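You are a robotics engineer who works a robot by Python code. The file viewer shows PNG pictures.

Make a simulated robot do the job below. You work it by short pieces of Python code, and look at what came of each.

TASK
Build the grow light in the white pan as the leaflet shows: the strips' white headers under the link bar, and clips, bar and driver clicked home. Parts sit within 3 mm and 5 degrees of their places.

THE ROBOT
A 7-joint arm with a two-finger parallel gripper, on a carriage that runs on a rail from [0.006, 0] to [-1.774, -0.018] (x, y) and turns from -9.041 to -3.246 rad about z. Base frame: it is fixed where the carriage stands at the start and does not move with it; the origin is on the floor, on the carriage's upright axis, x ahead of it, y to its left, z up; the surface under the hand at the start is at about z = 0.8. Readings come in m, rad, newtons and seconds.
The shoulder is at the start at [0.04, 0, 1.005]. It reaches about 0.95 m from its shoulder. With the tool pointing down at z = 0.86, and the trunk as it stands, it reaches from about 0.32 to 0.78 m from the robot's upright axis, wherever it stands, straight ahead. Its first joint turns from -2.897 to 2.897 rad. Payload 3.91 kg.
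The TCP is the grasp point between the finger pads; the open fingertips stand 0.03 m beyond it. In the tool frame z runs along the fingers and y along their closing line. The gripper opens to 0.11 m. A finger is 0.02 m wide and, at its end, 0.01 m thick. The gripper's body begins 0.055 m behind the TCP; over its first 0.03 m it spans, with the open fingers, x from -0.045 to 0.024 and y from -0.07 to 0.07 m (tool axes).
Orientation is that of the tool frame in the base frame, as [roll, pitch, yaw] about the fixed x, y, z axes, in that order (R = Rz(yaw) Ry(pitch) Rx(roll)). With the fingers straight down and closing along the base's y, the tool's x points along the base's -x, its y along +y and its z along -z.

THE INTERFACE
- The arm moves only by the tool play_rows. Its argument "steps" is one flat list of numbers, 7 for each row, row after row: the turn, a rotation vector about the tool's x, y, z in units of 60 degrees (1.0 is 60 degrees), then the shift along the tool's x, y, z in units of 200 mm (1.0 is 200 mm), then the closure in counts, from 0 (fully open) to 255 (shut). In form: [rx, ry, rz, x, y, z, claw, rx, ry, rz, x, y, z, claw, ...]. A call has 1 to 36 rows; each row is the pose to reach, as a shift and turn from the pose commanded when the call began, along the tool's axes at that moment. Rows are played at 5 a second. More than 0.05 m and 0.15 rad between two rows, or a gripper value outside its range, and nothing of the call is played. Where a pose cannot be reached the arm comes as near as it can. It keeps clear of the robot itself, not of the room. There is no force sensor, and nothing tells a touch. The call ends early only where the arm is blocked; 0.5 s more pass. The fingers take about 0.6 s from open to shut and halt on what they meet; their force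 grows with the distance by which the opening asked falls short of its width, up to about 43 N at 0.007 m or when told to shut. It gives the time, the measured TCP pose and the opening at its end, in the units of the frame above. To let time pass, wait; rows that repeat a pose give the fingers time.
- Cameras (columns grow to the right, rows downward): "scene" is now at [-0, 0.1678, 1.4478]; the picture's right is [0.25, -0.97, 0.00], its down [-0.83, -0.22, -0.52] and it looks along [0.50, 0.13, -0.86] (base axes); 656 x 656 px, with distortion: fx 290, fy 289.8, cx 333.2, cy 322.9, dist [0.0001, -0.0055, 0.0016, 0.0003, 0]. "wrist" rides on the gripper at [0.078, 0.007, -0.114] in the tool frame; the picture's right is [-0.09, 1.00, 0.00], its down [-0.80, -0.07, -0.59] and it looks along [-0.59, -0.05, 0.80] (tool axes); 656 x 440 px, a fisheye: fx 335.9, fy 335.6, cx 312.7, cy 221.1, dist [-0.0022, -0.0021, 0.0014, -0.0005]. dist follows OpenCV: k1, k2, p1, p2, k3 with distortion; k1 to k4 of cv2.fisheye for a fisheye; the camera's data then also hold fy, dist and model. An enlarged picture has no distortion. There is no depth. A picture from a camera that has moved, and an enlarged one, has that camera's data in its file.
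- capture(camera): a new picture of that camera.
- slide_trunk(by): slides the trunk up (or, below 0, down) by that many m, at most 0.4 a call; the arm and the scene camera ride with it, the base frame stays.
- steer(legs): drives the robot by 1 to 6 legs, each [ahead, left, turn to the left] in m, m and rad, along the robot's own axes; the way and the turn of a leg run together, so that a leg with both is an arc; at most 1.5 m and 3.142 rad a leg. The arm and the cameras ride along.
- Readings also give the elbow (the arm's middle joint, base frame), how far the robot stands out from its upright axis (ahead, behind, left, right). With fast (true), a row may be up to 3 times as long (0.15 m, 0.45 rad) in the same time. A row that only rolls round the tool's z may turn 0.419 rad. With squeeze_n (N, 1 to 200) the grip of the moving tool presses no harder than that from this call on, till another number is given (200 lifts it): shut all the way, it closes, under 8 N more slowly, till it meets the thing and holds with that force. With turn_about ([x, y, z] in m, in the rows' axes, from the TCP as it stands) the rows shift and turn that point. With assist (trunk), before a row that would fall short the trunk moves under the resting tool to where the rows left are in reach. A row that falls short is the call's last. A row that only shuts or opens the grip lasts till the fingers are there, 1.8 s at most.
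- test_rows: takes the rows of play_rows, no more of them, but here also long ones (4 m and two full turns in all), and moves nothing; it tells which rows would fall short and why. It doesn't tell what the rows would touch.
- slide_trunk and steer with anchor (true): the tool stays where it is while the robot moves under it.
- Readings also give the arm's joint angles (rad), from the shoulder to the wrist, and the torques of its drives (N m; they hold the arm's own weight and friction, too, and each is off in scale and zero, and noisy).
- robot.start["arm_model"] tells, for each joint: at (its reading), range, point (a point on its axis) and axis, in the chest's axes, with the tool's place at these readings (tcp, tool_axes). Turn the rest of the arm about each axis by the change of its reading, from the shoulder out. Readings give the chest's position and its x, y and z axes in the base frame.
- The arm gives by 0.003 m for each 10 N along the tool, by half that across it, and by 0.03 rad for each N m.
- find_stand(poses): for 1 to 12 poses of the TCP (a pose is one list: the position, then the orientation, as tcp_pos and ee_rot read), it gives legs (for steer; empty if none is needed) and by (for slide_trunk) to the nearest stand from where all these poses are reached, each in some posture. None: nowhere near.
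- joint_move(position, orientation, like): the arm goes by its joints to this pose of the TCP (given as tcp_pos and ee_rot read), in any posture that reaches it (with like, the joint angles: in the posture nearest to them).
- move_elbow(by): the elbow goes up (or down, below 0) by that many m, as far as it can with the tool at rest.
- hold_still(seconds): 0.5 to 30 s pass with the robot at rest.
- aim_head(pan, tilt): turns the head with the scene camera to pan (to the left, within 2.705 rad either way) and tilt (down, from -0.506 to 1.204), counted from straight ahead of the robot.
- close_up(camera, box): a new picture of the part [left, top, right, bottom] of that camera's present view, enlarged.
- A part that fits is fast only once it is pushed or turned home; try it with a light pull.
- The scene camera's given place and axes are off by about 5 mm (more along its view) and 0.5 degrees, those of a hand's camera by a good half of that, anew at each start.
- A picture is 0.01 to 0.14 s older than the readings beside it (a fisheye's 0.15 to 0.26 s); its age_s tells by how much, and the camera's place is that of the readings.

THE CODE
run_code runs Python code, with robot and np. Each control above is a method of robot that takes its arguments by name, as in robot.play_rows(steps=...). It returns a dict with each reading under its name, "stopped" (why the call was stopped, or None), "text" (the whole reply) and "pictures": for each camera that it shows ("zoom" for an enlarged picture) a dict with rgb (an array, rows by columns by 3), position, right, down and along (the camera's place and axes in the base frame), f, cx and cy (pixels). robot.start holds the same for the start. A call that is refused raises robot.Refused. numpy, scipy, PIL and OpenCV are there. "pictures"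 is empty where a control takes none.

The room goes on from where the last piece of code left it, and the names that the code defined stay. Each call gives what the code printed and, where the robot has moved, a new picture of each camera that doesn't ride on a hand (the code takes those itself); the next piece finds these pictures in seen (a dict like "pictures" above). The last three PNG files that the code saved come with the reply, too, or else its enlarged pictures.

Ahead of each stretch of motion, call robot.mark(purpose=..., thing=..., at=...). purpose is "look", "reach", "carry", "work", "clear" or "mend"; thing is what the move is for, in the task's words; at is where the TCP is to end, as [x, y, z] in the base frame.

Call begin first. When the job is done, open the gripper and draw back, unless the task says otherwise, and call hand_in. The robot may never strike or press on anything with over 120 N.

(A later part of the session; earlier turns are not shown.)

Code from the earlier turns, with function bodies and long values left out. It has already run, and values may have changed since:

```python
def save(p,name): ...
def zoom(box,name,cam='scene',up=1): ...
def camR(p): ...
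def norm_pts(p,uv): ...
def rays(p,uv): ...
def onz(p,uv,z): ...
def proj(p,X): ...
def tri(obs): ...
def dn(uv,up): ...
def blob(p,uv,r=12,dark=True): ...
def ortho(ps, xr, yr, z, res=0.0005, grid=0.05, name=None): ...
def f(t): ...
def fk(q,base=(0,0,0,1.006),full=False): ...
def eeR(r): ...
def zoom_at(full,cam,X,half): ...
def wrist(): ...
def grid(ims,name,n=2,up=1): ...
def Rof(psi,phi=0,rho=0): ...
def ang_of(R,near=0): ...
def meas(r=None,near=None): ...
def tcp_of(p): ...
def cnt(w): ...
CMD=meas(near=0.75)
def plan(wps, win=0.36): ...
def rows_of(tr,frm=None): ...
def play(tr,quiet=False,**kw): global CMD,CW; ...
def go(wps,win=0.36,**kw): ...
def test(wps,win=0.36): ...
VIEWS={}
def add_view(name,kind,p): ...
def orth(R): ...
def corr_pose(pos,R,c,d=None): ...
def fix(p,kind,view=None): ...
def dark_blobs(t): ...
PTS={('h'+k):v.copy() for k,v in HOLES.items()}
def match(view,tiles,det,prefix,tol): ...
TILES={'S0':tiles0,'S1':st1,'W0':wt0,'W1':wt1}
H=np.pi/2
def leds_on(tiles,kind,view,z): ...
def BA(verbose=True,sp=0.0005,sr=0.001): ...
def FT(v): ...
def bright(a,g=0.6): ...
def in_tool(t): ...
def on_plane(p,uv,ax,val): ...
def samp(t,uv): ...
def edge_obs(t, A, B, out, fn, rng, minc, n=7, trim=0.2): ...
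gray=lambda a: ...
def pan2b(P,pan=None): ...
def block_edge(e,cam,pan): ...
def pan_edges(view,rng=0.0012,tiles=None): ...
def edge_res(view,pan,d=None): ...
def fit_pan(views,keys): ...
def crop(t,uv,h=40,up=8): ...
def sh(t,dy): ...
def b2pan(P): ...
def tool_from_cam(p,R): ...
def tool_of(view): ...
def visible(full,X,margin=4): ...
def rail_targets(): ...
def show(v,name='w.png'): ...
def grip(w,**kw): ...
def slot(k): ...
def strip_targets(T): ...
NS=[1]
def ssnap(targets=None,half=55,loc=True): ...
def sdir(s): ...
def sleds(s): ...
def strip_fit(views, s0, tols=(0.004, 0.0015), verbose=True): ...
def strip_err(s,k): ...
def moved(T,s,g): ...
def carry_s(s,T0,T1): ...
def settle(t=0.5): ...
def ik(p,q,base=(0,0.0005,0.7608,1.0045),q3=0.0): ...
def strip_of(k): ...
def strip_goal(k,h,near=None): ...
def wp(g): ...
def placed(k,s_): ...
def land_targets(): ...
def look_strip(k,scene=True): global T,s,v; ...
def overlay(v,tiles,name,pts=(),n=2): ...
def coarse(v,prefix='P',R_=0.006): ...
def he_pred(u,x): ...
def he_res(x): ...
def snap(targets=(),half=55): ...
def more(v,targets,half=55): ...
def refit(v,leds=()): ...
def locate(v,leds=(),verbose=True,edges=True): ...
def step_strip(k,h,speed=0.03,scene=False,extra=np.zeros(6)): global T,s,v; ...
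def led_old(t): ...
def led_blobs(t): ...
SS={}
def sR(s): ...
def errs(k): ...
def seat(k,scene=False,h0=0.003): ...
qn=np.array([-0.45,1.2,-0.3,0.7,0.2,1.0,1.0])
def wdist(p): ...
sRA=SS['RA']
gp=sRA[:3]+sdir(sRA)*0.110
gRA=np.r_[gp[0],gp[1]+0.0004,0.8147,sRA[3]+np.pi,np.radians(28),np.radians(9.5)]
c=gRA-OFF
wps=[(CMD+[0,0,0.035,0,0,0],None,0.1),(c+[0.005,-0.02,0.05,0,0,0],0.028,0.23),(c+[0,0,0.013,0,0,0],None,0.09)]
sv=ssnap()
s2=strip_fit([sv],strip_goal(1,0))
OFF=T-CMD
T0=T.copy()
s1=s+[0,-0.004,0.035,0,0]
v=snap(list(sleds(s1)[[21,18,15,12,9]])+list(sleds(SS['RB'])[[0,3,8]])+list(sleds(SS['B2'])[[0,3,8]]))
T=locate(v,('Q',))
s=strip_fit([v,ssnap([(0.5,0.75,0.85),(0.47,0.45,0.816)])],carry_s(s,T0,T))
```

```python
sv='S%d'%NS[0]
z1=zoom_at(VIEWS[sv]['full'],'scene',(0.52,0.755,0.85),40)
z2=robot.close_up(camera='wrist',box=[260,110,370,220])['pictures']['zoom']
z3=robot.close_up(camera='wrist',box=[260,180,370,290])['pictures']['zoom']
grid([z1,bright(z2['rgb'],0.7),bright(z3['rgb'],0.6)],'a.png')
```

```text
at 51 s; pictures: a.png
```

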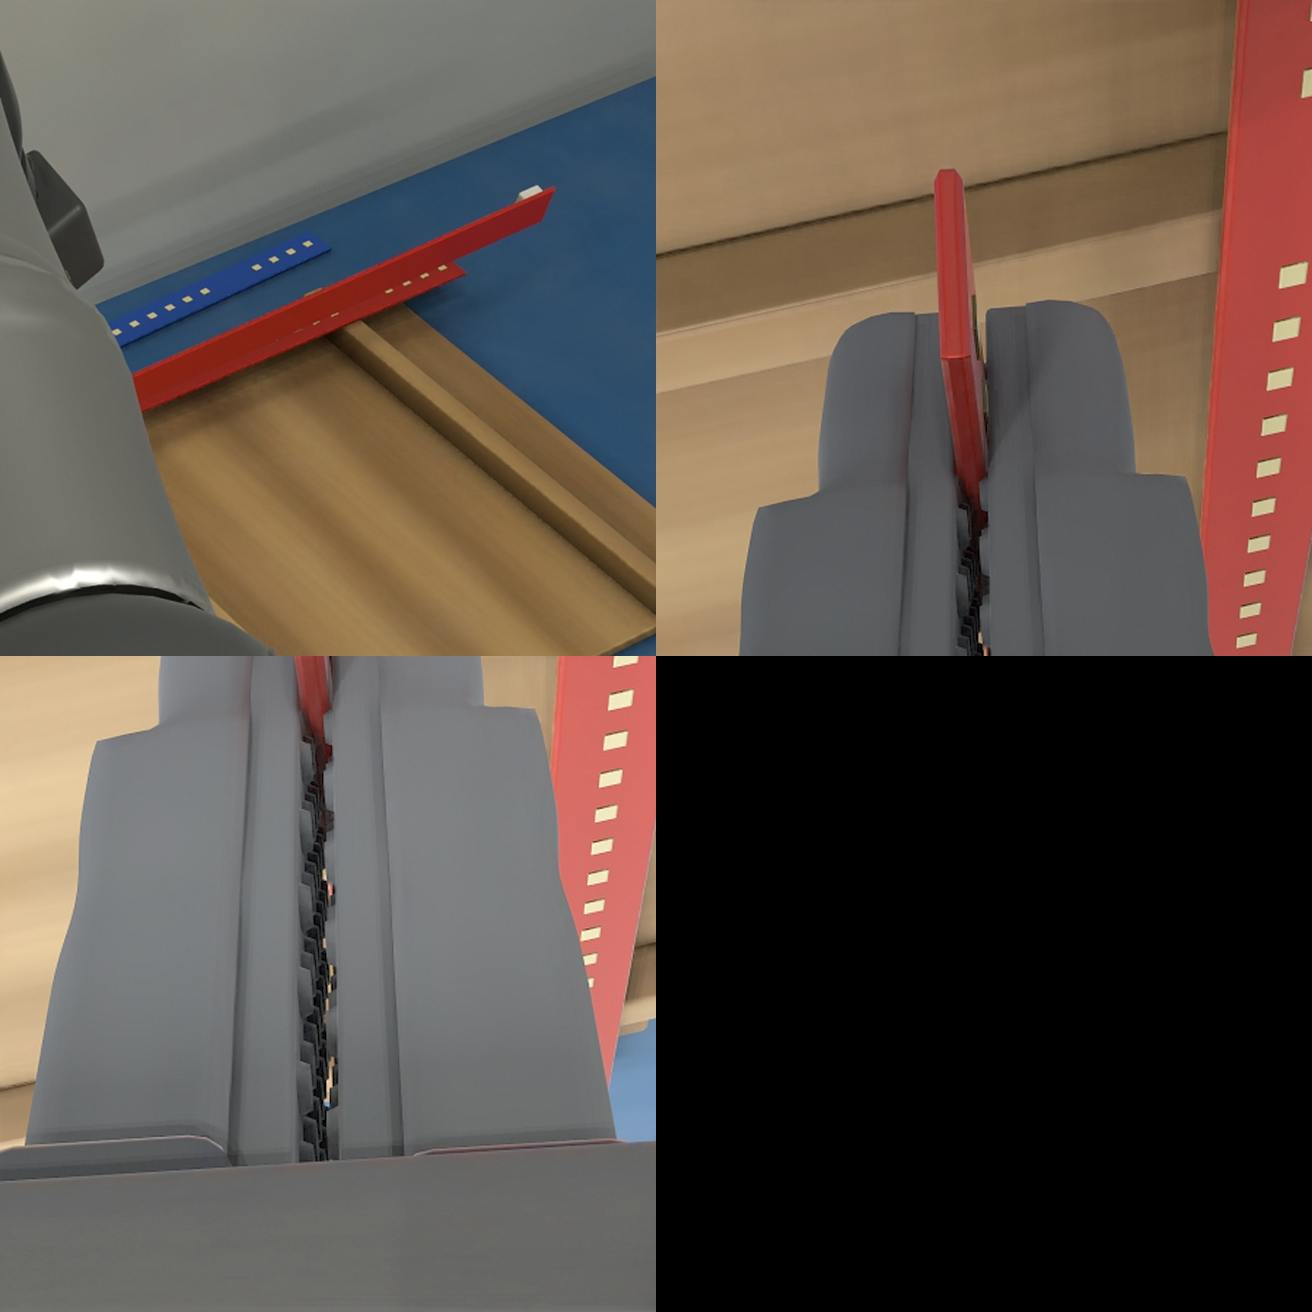

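```python
Rt=Rof(*T[3:])
def on_tool_plane(t,uv):
    d=rays(t,uv);n=Rt[:,1];k=((T[:3]-t['position'])@n)/(d@n);return t['position']+d*k[:,None]
P=on_tool_plane(fix(z1,'s',sv),[(555,187),(543,220),(135,375),(142,412)]);print(P.round(4));print(((P-T[:3])@Rt).round(4))
t=fix(z2,'w',v);d=rays(t,[(956-656,357),(947-656,170)])
print(((t['position']-T[:3])@Rt),(d@Rt))
```

```text
[[0.6245 0.7535 0.8745]
 [0.626  0.7563 0.8583]
 [0.4149 0.7521 0.868 ]
 [0.4241 0.756  0.8457]]
[[-0.2353 -0.      0.095 ]
 [-0.2289  0.      0.1103]
 [-0.0472  0.      0.0024]
 [-0.0448  0.      0.0267]]
[ 0.07760778  0.00560444 -0.14461392] [[-0.45315642 -0.04423953  0.89033259]
 [-0.36758397 -0.04146731  0.92906538]]
at 51 s; pictures: none, as the robot has not moved
```

```python
OFF=np.array([-0.0012,0.001,0.0012,0,0.003,0.0])
sd=np.array([0.350,0.640,0.8155,0.012,np.radians(26.4),np.radians(30)])
c=sd-OFF
wps=[(c+[0,0.012,0.024,0,0,0],None,0.15),(c,None,0.04)]
print(test(wps))
robot.mark(purpose='mend',thing='red strip',at=list(tcp_of(sd)))
go(wps);settle()
v=snap(list(sleds(SS['RB'])[[0,3,8]])+list(sleds(SS['B2'])[[0,3,8]])+rail_targets()+land_targets());T=locate(v,('Q','P'));show(v)
sv=ssnap([(0.5,0.65,0.82),(0.47,0.40,0.816)]);grid(TILES[sv],'a.png')
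```

```text
every row is in reach
t 52.7 rows 9 cmd [0.3512 0.639  0.8143 0.012  0.4578 0.5236] meas-cmd mm [ 0.2 -0.8  0.9] mrad [ 1.4 -0.1 -1.2] grip 0.0012 q [-0.691, 0.813, -0.408, 1.679, 0.169, 0.065, 1.204] tau [-0.12, -22.38, -3.65, -6.97, -0.09, -0.74, 0.02]
W25 edges 0 pts 31 res mm 0.025 tool [0.35, 0.6397, 0.8153, 0.015, 0.4593, 0.5188] -cmd [-1.2  0.7  1.   3.   1.6 -4.8] d-d0 [ 1.7 -0.  -1.7 -2.4 -1.5  0.4]
S11 edges 29 res 0.056 d [ 0.  -0.7  0.5 -0.4  0.2  0.4]
at 53 s; pictures: scene, w.png, a.png
```

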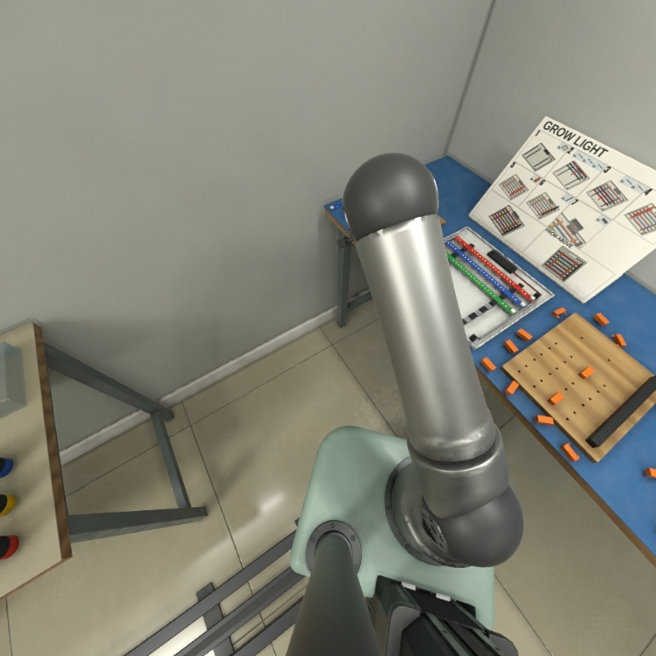

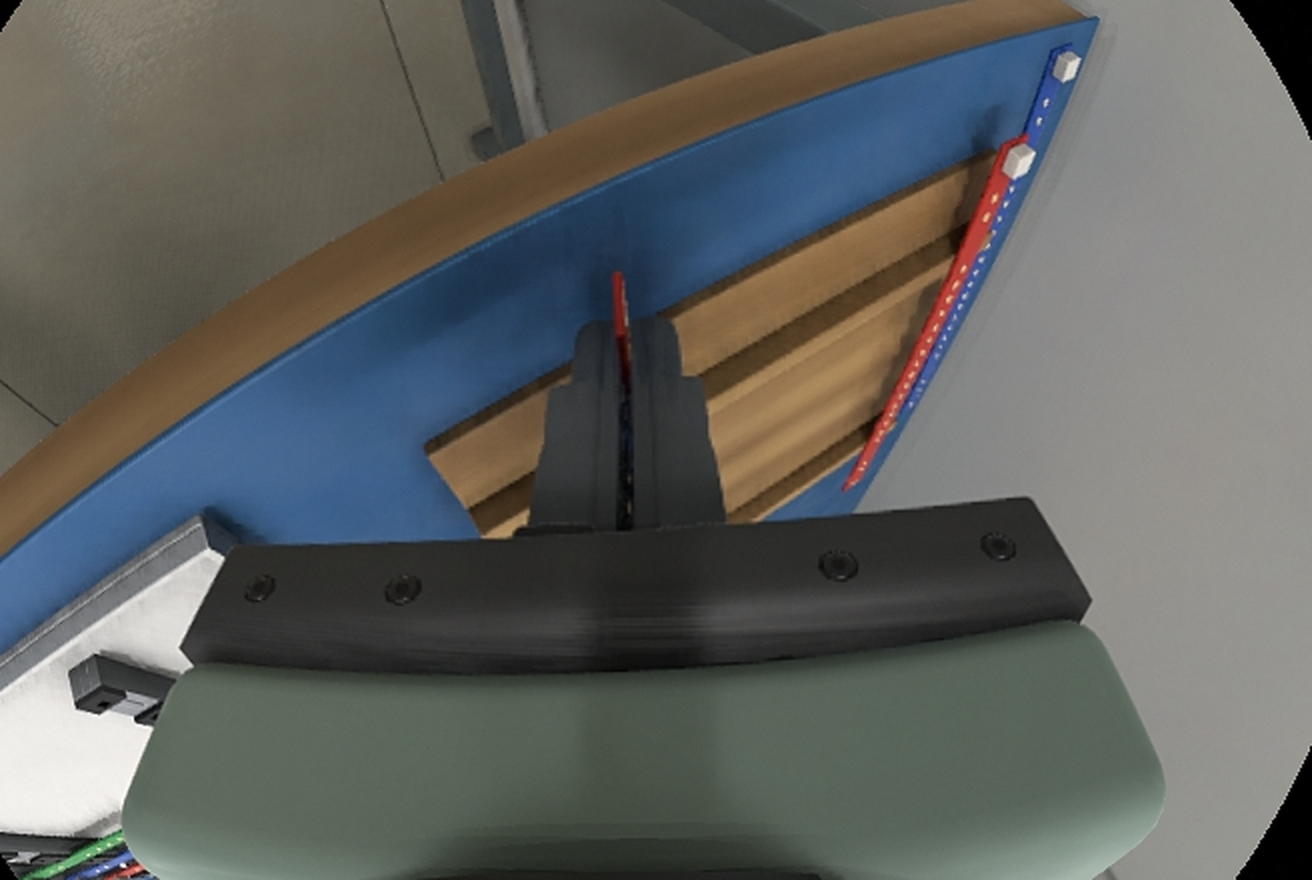

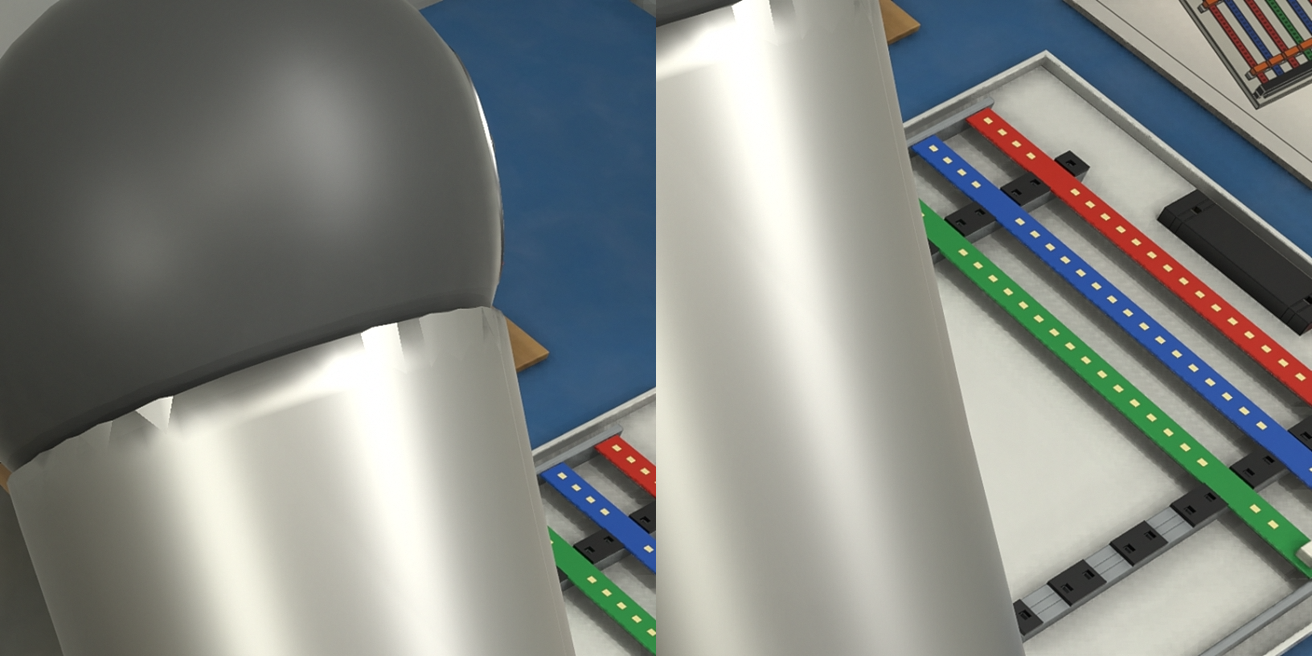

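```python
CW=0.0
c=CMD.copy();tr=[np.r_[c+np.array([0,-0.006,0.009,0,0,0])*k,0.002+0.034*k] for k in (0.1,0.25,0.42,0.6,0.8,1.0)]
play(tr);settle()
s0=np.array([0.466,0.632,0.8185,-3.129,0])
v=snap(list(sleds(s0)[[21,18,15,12,9]])+list(sleds(SS['RB'])[[0,3,8]])+list(sleds(SS['B2'])[[0,3,8]])+rail_targets());T=locate(v,('Q',));show(v)
```

```text
t 54.8 rows 6 cmd [0.3512 0.633  0.8233 0.012  0.4578 0.5236] meas-cmd mm [-1.2 -1.4  0.4] mrad [ 0.5  2.2 -1.7] grip 0.036 q [-0.691, 0.787, -0.408, 1.702, 0.166, 0.065, 1.197] tau [-0.71, -21.43, -3.95, -6.55, 0.02, -0.76, 0.05]
W26 edges 0 pts 32 res mm 0.019 tool [0.3495, 0.6339, 0.8233, 0.0158, 0.4609, 0.5215] -cmd [-1.7  0.9 -0.   3.8  3.1 -2.1] d-d0 [-0.1 -1.2 -1.8 -1.5 -1.8  0.1]
at 55 s; pictures: scene, w.png
```

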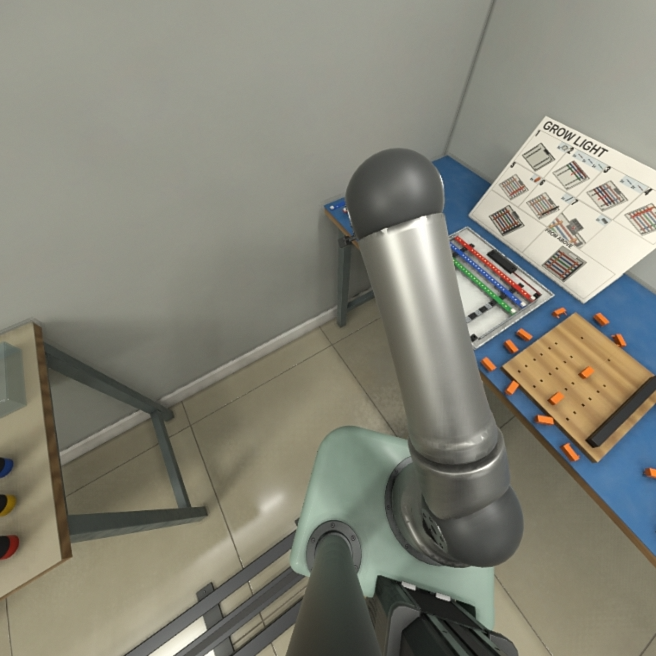

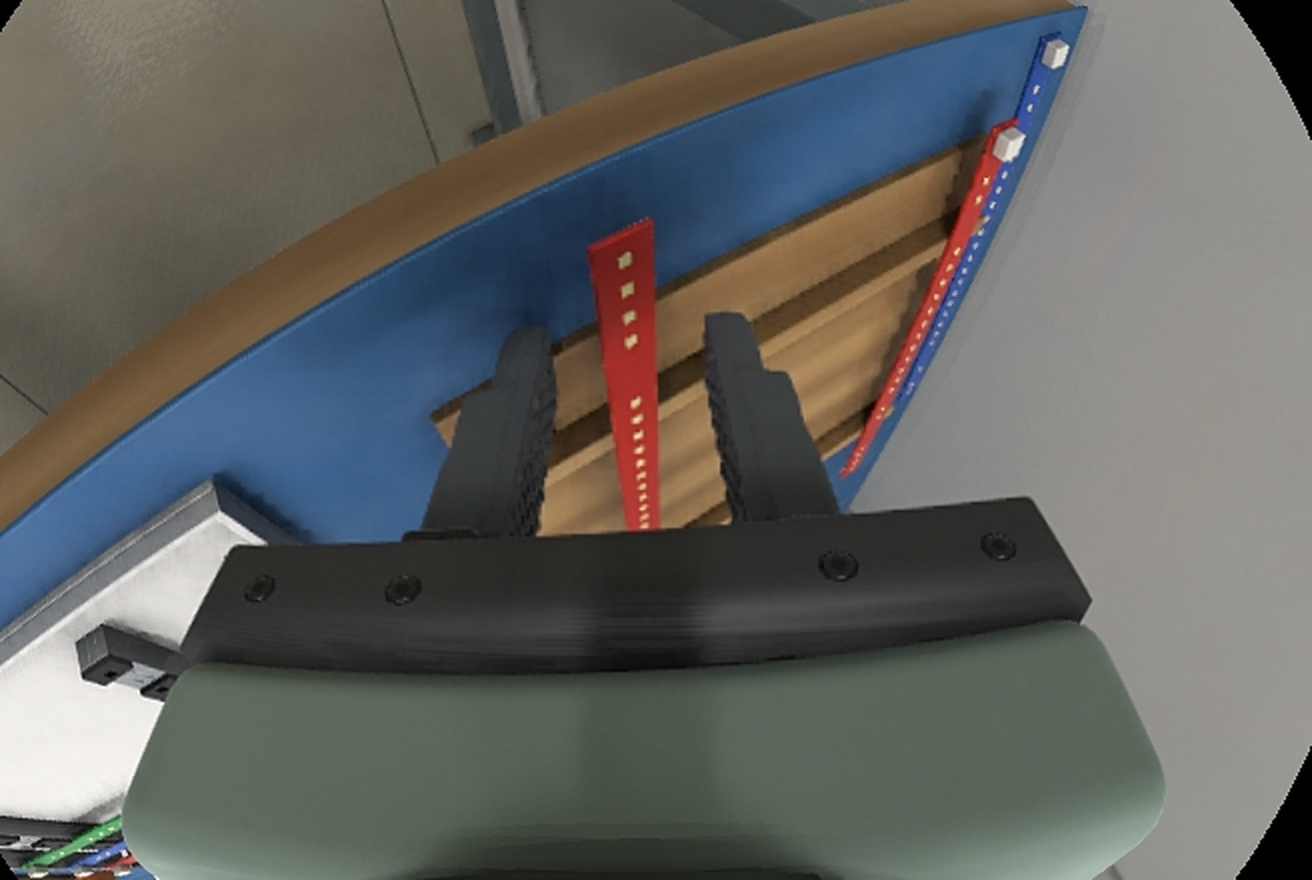

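```python
f26=fix(VIEWS[v]['full'],'w',v)
P=onz(f26,dn([(625,260),(631,341),(636,402)],2),0.8185);print(P.round(4))
s0=np.r_[P[0]+0.135*np.array([1,0.012,0]),-3.129,0]
s=strip_fit([v],s0)
gp=s[:3]+sdir(s)*0.032
gA=np.r_[gp[:2],0.8125,s[3]+np.pi,np.radians(15),0];print(gA)
c=gA-np.array([-0.0012,0.0006,0.0015,0.0015,0.003,-0.001])
wps=[(CMD+[0,-0.004,0.02,0,0,-0.05],None,0.08),(c+[-0.005,0,0.028,0,0,0.03],0.034,0.15),(c,None,0.06)]
print(test(wps))
robot.mark(purpose='mend',thing='red strip',at=list(tcp_of(gA)))
go(wps);settle()
v=snap(list(sleds(s)[[6,9,12,15,18,21]])+rail_targets()+land_targets()+list(sleds(SS['RB'])[[0,3,8]]));T=locate(v,('P','Q'));show(v)
s=strip_fit([v],s);print((T-gA)*1000)
```

```text
[[0.3237 0.6377 0.8185]
 [0.3535 0.6373 0.8185]
 [0.3832 0.6371 0.8185]]
strip [ 4.5910e-01  6.3650e-01  8.1860e-01 -3.1513e+00  8.0000e-04] res mm 0.013 [(7, 21, 15)]
[ 0.42707665  0.63681247  0.8125     -0.00973631  0.26179939  0.        ]
every row is in reach
t 57.3 rows 9 cmd [ 0.4283  0.6362  0.811  -0.0112  0.2588  0.001 ] meas-cmd mm [0.5 1.4 1.9] mrad [-1.3  5.2 -0.6] grip 0.0346 q [-0.454, 1.105, -0.358, 0.902, 0.103, 1.035, 1.035] tau [-0.09, -26.47, -3.53, -7.64, -0.25, -0.27, 0.05]
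W27 edges 18 pts 71 res mm 0.028 tool [0.4268, 0.6385, 0.813, -0.0115, 0.2647, 0.0012] -cmd [-1.4  2.3  2.  -0.2  5.9  0.2] d-d0 [ 0.5 -0.8 -1.2 -0.8 -1.4 -0.4]
strip [ 4.5940e-01  6.3660e-01  8.1840e-01 -3.1525e+00  1.0000e-04] res mm 0.010 [(6, 19, 14)]
[-0.24619005  1.72738518  0.48712014 -1.73079416  2.88911975  1.24800403]
at 58 s; pictures: scene, w.png
```

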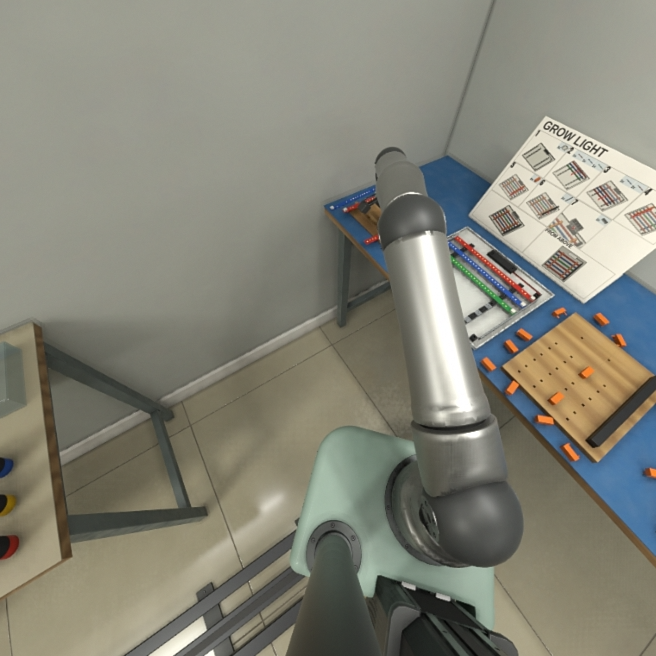

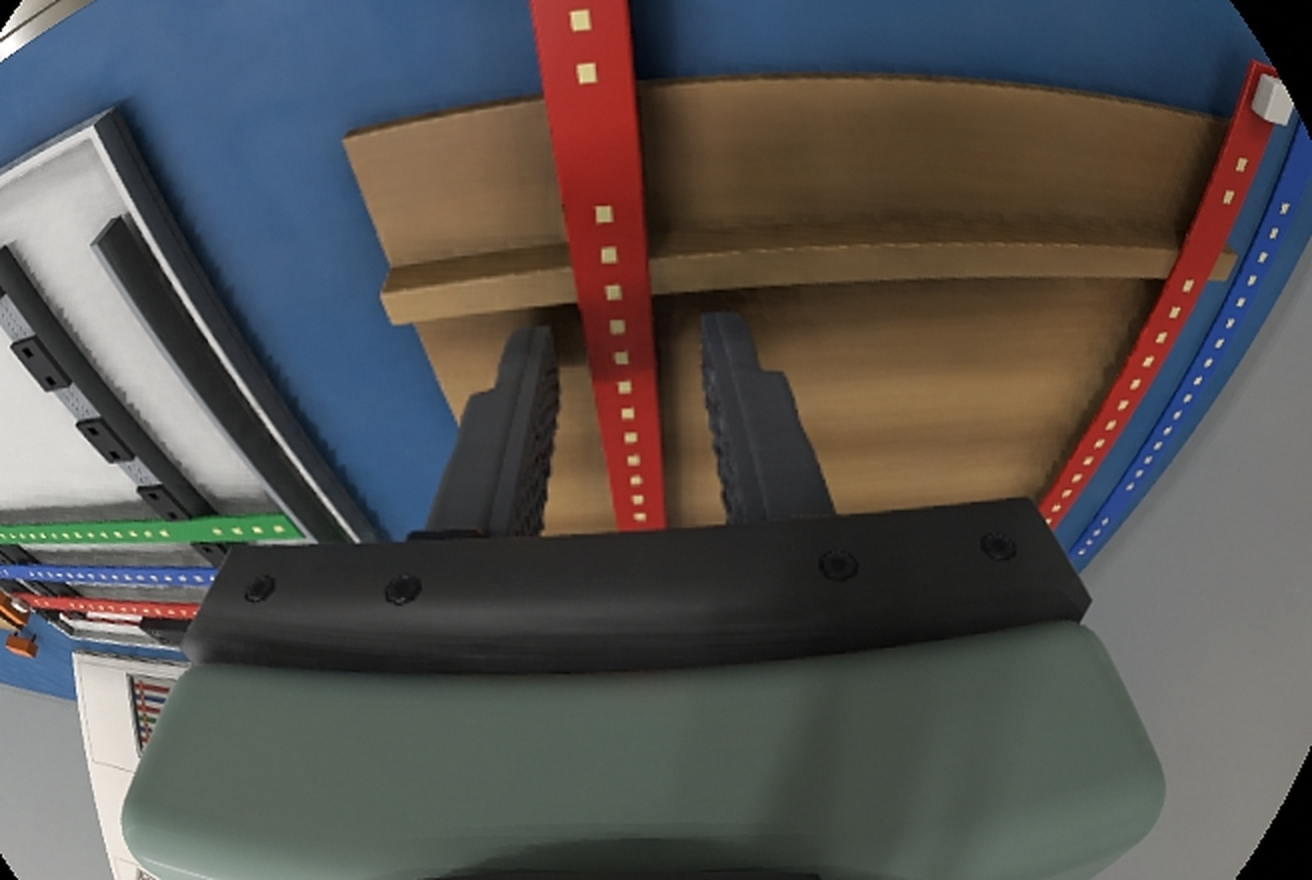

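```python
r=grip(0.0,squeeze_n=25)
assert r['grip_width']>0.013
v=snap(list(sleds(s)[[6,9,12,15,18,21]])+rail_targets()+land_targets());T=locate(v,('P',))
s=strip_fit([v],s)
g=strip_goal(3,0.004,near=-4.7);o=T-CMD;o2=np.array([0.0007,0.0018,0.0017,0,0,0])
wps=[(wp(s+[0,0,0.03,0,0])-o,None,0.09),
 (wp([0.46,0.52,0.858,-3.85,0])-o,None,0.22),
 (wp(g+[0,0.005,0.03,0.05,0])-o2,None,0.22),(wp(g)-o2,None,0.05)]
print(test(wps),len(plan(wps)))
robot.mark(purpose='carry',thing='red strip',at=list(tcp_of(wp(strip_goal(3,0,near=-4.7)))))
go(wps);settle()
look_strip(3,False);show(v)
```

```text
t 59.3 rows 1 cmd [ 0.4283  0.6362  0.811  -0.0112  0.2588  0.001 ] meas-cmd mm [0.6 1.2 2.1] mrad [-3.7  4.2  1.5] grip 0.0153 q [-0.454, 1.105, -0.36, 0.904, 0.103, 1.033, 1.035] tau [-0.81, -26.56, -3.3, -7.66, -0.26, -0.29, 0.03]
W28 edges 18 pts 34 res mm 0.021 tool [0.4269, 0.6385, 0.8131, -0.0116, 0.2647, 0.0018] -cmd [-1.4  2.3  2.1 -0.4  5.9  0.8] d-d0 [ 0.6 -0.9 -1.1 -0.4 -1.1 -0.4]
strip [ 4.5960e-01  6.3800e-01  8.1850e-01 -3.1583e+00  6.0000e-04] res mm 0.014 [(6, 19, 14)]
every row is in reach 17
t 63.2 rows 17 cmd [ 0.4566  0.401   0.8134 -1.5538  0.2653  0.0018] meas-cmd mm [ 1.1 -0.6  1.1] mrad [ 3.1 -2.3  1.7] grip 0.0153 q [-0.457, 0.939, -0.696, 1.424, 0.38, 1.122, 2.059] tau [-0.51, -22.65, -5.69, -6.53, -0.21, -0.03, 0.06]
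W29 edges 20 pts 49 res mm 0.021 tool [0.4566, 0.4034, 0.8144, -1.55, 0.2639, 0.003] -cmd [ 0.1  2.4  1.   3.8 -1.4  1.2] d-d0 [ 0.1 -0.9 -1.2 -2.7  0.7  0.2]
strip [ 4.5720e-01  3.7070e-01  8.1990e-01 -4.6951e+00  4.0000e-03] res mm 0.017 [(6, 19, 14)]
slot 3 across at R,L rail mm [ 0.01 -0.96] along 0.69 above seat R,L [2.99 3.71]
at 64 s; pictures: scene, w.png
```

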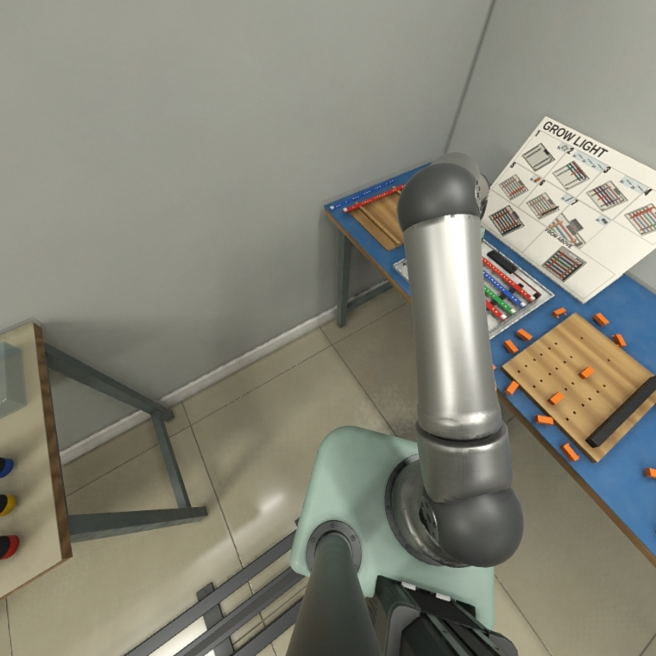

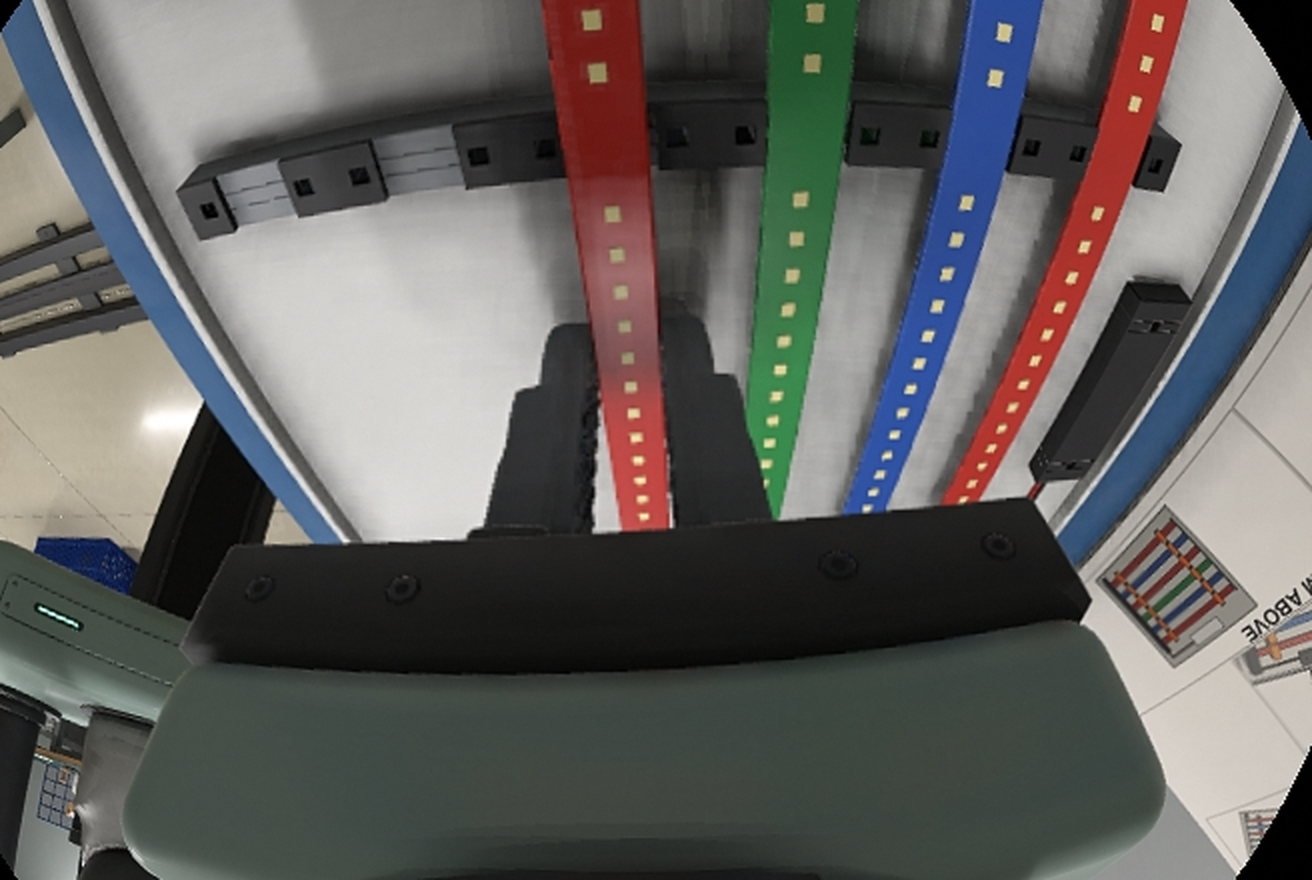

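```python
def lower_strip(k,h=0.0003,gain=0.7,scene=False):
    T1=moved(T,s,strip_goal(k,h));d=T1-T;d[3:]*=gain
    d1=d.copy();d1[2]=min(0,d[2]+0.0022)
    play([np.r_[CMD+d1,CW],np.r_[CMD+(d+d1)/2,CW],np.r_[CMD+d,CW]]);settle();look_strip(k,scene);show(v)
lower_strip(3)
```

```text
t 64.7 rows 3 cmd [ 0.4572  0.4003  0.8102 -1.5575  0.268   0.0018] meas-cmd mm [-1.1 -0.5  1.2] mrad [-3.4 -4.   0.7] grip 0.0152 q [-0.454, 0.944, -0.696, 1.426, 0.384, 1.119, 2.063] tau [-0.26, -22.12, -5.67, -6.36, -0.17, 0.14, 0.1]
W30 edges 22 pts 46 res mm 0.022 tool [0.4576, 0.4023, 0.8118, -1.5585, 0.2641, 0.0032] -cmd [ 0.4  2.   1.6 -1.  -4.   1.4] d-d0 [-1.3 -0.5 -0.8 -3.2  1.   0.6]
strip [ 4.5790e-01  3.6960e-01  8.1720e-01 -4.7029e+00  3.8000e-03] res mm 0.013 [(6, 19, 14)]
slot 3 across at R,L rail mm [0.01 0.46] along -0.39 above seat R,L [0.39 1.07]
at 65 s; pictures: scene, w.png
```

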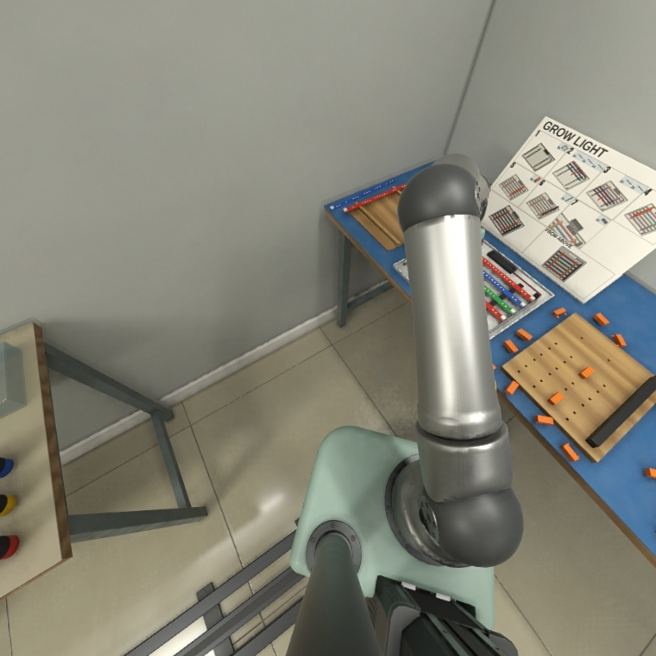

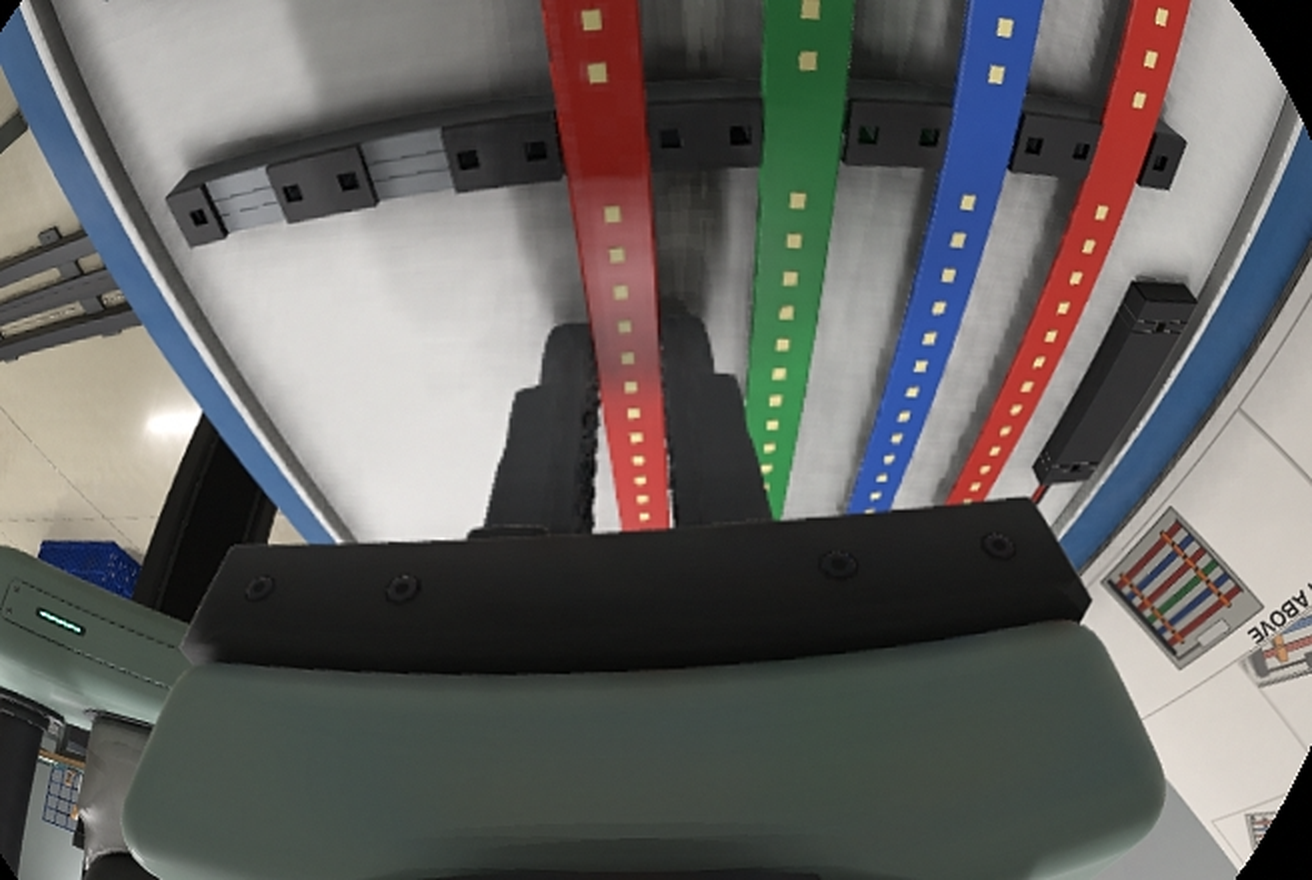

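```python
s3=s.copy()
SS['RB']=strip_fit(['W15','W22','W23','W27','S0'],SS['RB'],tols=(0.002,0.001))
SS['B2']=strip_fit(['W15','W22','W23','W27','S0'],SS['B2'],tols=(0.002,0.001))
def header_grasp(s_,ph,clear=0.0008,yc=-0.002):
    d=sdir(s_);n=np.array([-d[1],d[0],0]);hc=s_[:3]-d*0.135
    p=hc+n*(yc+0.01*np.cos(ph));p[2]=hc[2]-0.0006+clear+0.01*np.sin(ph)
    return np.r_[p,s_[3]+H,ph,0]
gRB=header_grasp(SS['RB'],np.radians(29));print(gRB,ik(gRB,qn))
pl=moved(gRB,SS['RB'],strip_goal(5,0,near=1.6));print(pl,ik(pl,np.array([0.3,0.6,0,1.6,0,1.5,-2.5])))
OFF=np.array([-0.001,0.0008,0.0015,0.0,0.002,-0.001])
c=gRB-OFF
wps=[(CMD+[0,0,0.035,0,0,0],None,0.1),(np.r_[0.40,0.60,0.875,0.3,0.3,0],None,0.23),(c+[0,-0.02,0.035,0,0,0],0.024,0.23),(c+[0,-0.002,0.011,0,0,0],None,0.08)]
print(test(wps),len(plan(wps)))
```

```text
strip [0.4817 0.7953 0.8183 0.0112 0.0011] res mm 0.104 [(0, 14, 15), (0, 2, 3), (0, 1, 2), (0, 14, 15), (0, 21, 22)]
strip [0.4608 0.8515 0.802  0.0597 0.0016] res mm 0.077 [(2, 21, 19), (0, 21, 22), (0, 20, 21), (1, 21, 21), (0, 21, 22)]
[0.34663474 0.80056336 0.82315258 1.58202651 0.50614548 0.        ] (array([-3.58989487e-01,  1.26554776e+00,  4.53706198e-19,  5.59410915e-01,
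        2.85238238e-01,  8.76495898e-01, -5.96400068e-01]), np.float64(2.852653583595515e-13))
[3.76504588e-01 2.34051247e-01 8.21548093e-01 3.15352578e+00
 5.06145483e-01 1.14780907e-03] (array([ 3.38075991e-01,  6.33541530e-01,  1.40191281e-13,  1.84832204e+00,
        2.13717311e-01,  1.13917385e+00, -2.86779004e+00]), np.float64(4.059373587146669e-12))
every row is in reach 28
at 65 s; pictures: scene
```

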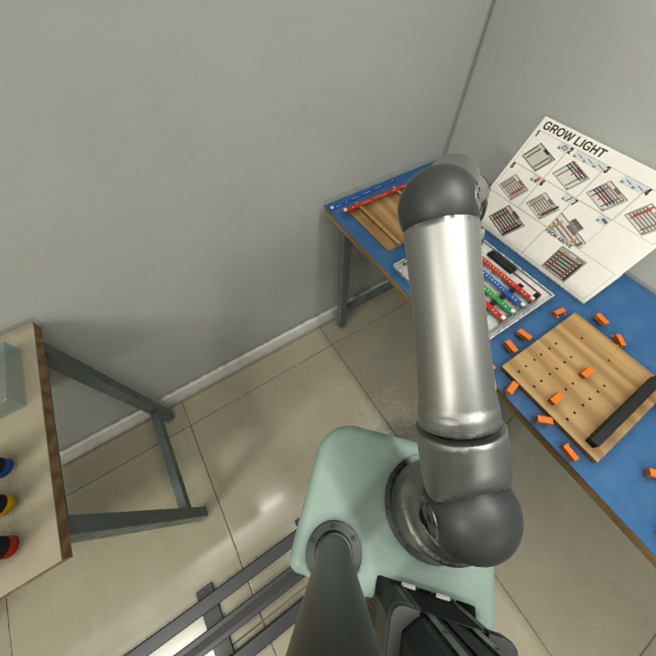

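```python
def header_grasp(s_,ph,clear=0.0008,yc=-0.002):
    d=sdir(s_);n=np.array([-d[1],d[0],0]);hc=s_[:3]-d*0.135
    p=hc+n*(yc+0.01*np.cos(ph));p[2]=hc[2]-0.0006+clear+0.01*np.sin(ph)
    return np.r_[p,s_[3]-H,-ph,0]
for k in('RB','B2'):
    for i,X in enumerate(sleds(SS[k])): PTS['Q%s_%d'%(k,i)]=X
gRB=header_grasp(SS['RB'],np.radians(29));print(gRB)
OFF=np.array([-0.001,0.001,0.0015,0.0,-0.002,0.001])
c=gRB-OFF
wps=[(CMD+[0,0,0.035,0,0,0],None,0.1),(c+[0,-0.02,0.04,0,0,0],0.024,0.23),(c+[0,-0.002,0.011,0,0,0],None,0.08)]
txt=test(wps);print(txt,len(plan(wps)))
assert 'every row' in txt
robot.mark(purpose='clear',thing='red strip',at=list(tcp_of(CMD+[0,0,0.035,0,0,0])))
grip(0.028,quiet=True)
robot.mark(purpose='reach',thing='red strip',at=list(tcp_of(gRB)))
go(wps);settle()
def qtargets(): return list(sleds(SS['RB'])[[0,3,8,14]])+list(sleds(SS['B2'])[[0,3,8,14]])
v=snap(qtargets());T=locate(v,('Q',));show(v)
sv=ssnap();s2=strip_fit([sv],strip_goal(3,0));strip_err(s2,3)
```

```text
[ 0.34663474  0.80056336  0.82315258 -1.55956614 -0.50614548  0.        ]
every row is in reach 15
t 69.1 rows 15 cmd [ 3.4760e-01  7.9760e-01  8.3270e-01 -1.5596e+00 -5.0410e-01 -1.0000e-03] meas-cmd mm [1.2 0.2 1.2] mrad [-5.3  1.1 -2.1] grip 0.0238 q [-0.469, 1.274, -0.433, 0.56, 0.756, 0.951, 2.426] tau [-0.76, -29.13, -2.24, -7.92, 0.35, -0.61, 0.01]
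W31 edges 0 pts 40 res mm 0.041 tool [0.3473, 0.8002, 0.8359, -1.5622, -0.5071, -0.008] -cmd [-0.4  2.6  3.3 -2.6 -3.  -7. ] d-d0 [-0.2  0.7 -0.9  0.4  2.9 -0.3]
S12 edges 41 res 0.089 d [ 0.2 -0.8  0.3 -0.1  0.1  0.3]
strip [ 4.579e-01  3.695e-01  8.164e-01 -4.701e+00  7.000e-04] res mm 0.015 [(0, 21, 22)]
slot 3 across at R,L rail mm [0.17 0.26] along -0.48 above seat R,L [-0.19 -0.05]
at 70 s; pictures: scene, w.png
```

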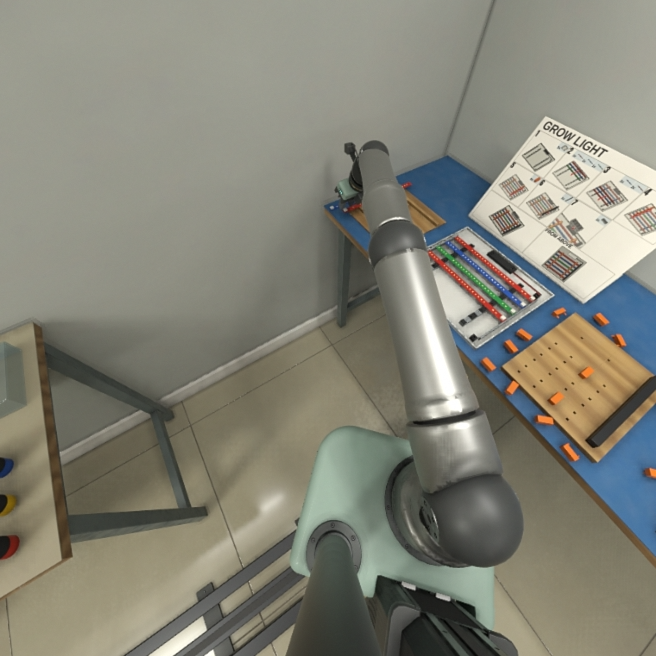

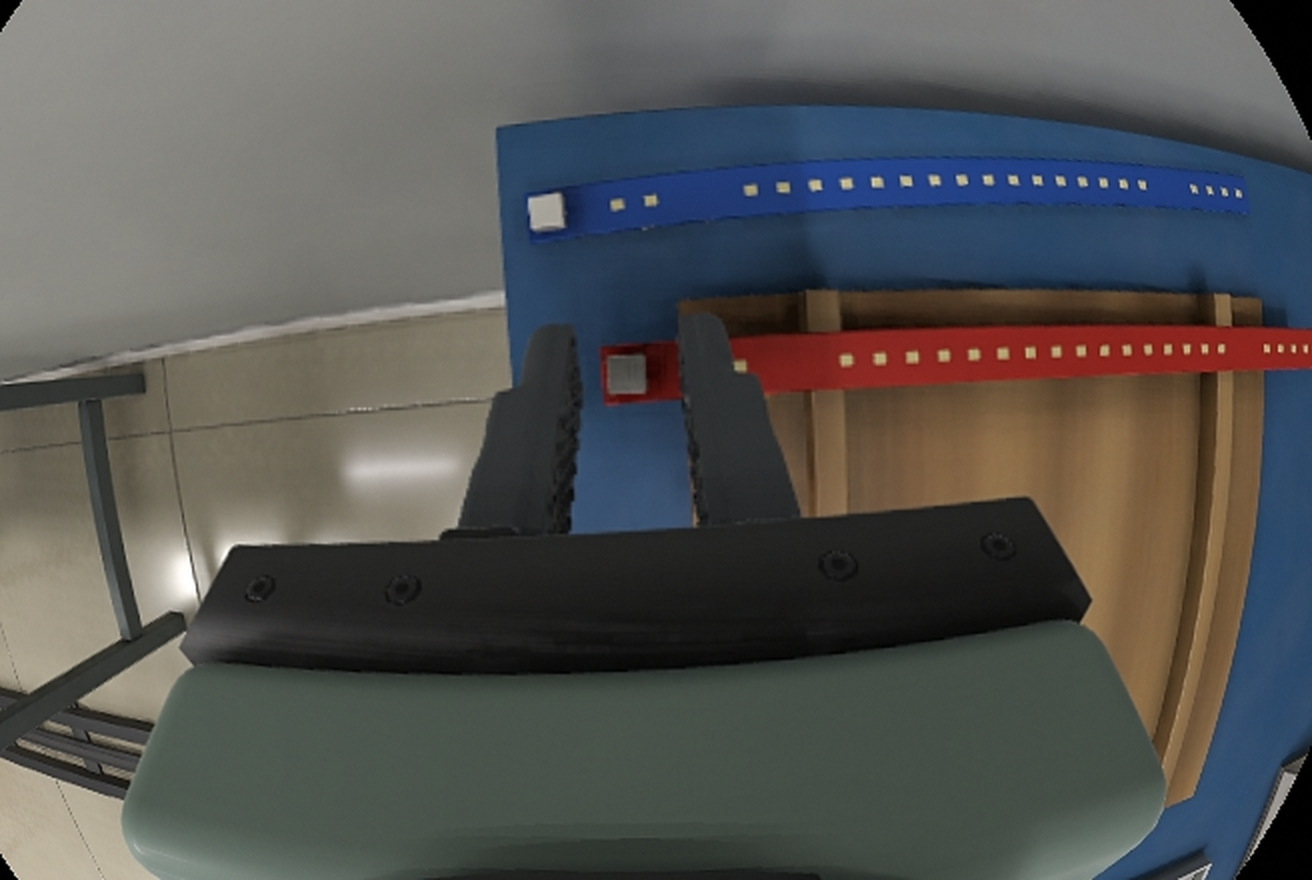

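```python
placed(3,s2)
d=gRB-T;d[3:]*=0.6
go([(CMD+d,None,0.04)],win=0.2,quiet=True);settle()
v=snap(qtargets());T=locate(v,('Q',));show(v)
print(((T-gRB)*1000).round(1));s=strip_fit([v],SS['RB'])
z2=robot.close_up(camera='wrist',box=[260,125,370,235])['pictures']['zoom'];grid([bright(z2['rgb'],0.7)],'a.png',n=1)
```

```text
W32 edges 0 pts 31 res mm 0.050 tool [0.3475, 0.8002, 0.8231, -1.5618, -0.5102, 0.0021] -cmd [ 0.5  2.3  3.2 -3.8 -6.6 -1.7] d-d0 [ 1.5  0.1 -0.6  2.6  2.1 -1.5]
[ 0.9 -0.3 -0.  -2.3 -4.   2.1]
strip [0.4817 0.7959 0.8196 0.0175 0.0147] res mm 0.019 [(1, 19, 19)]
at 71 s; pictures: scene, w.png, a.png
```

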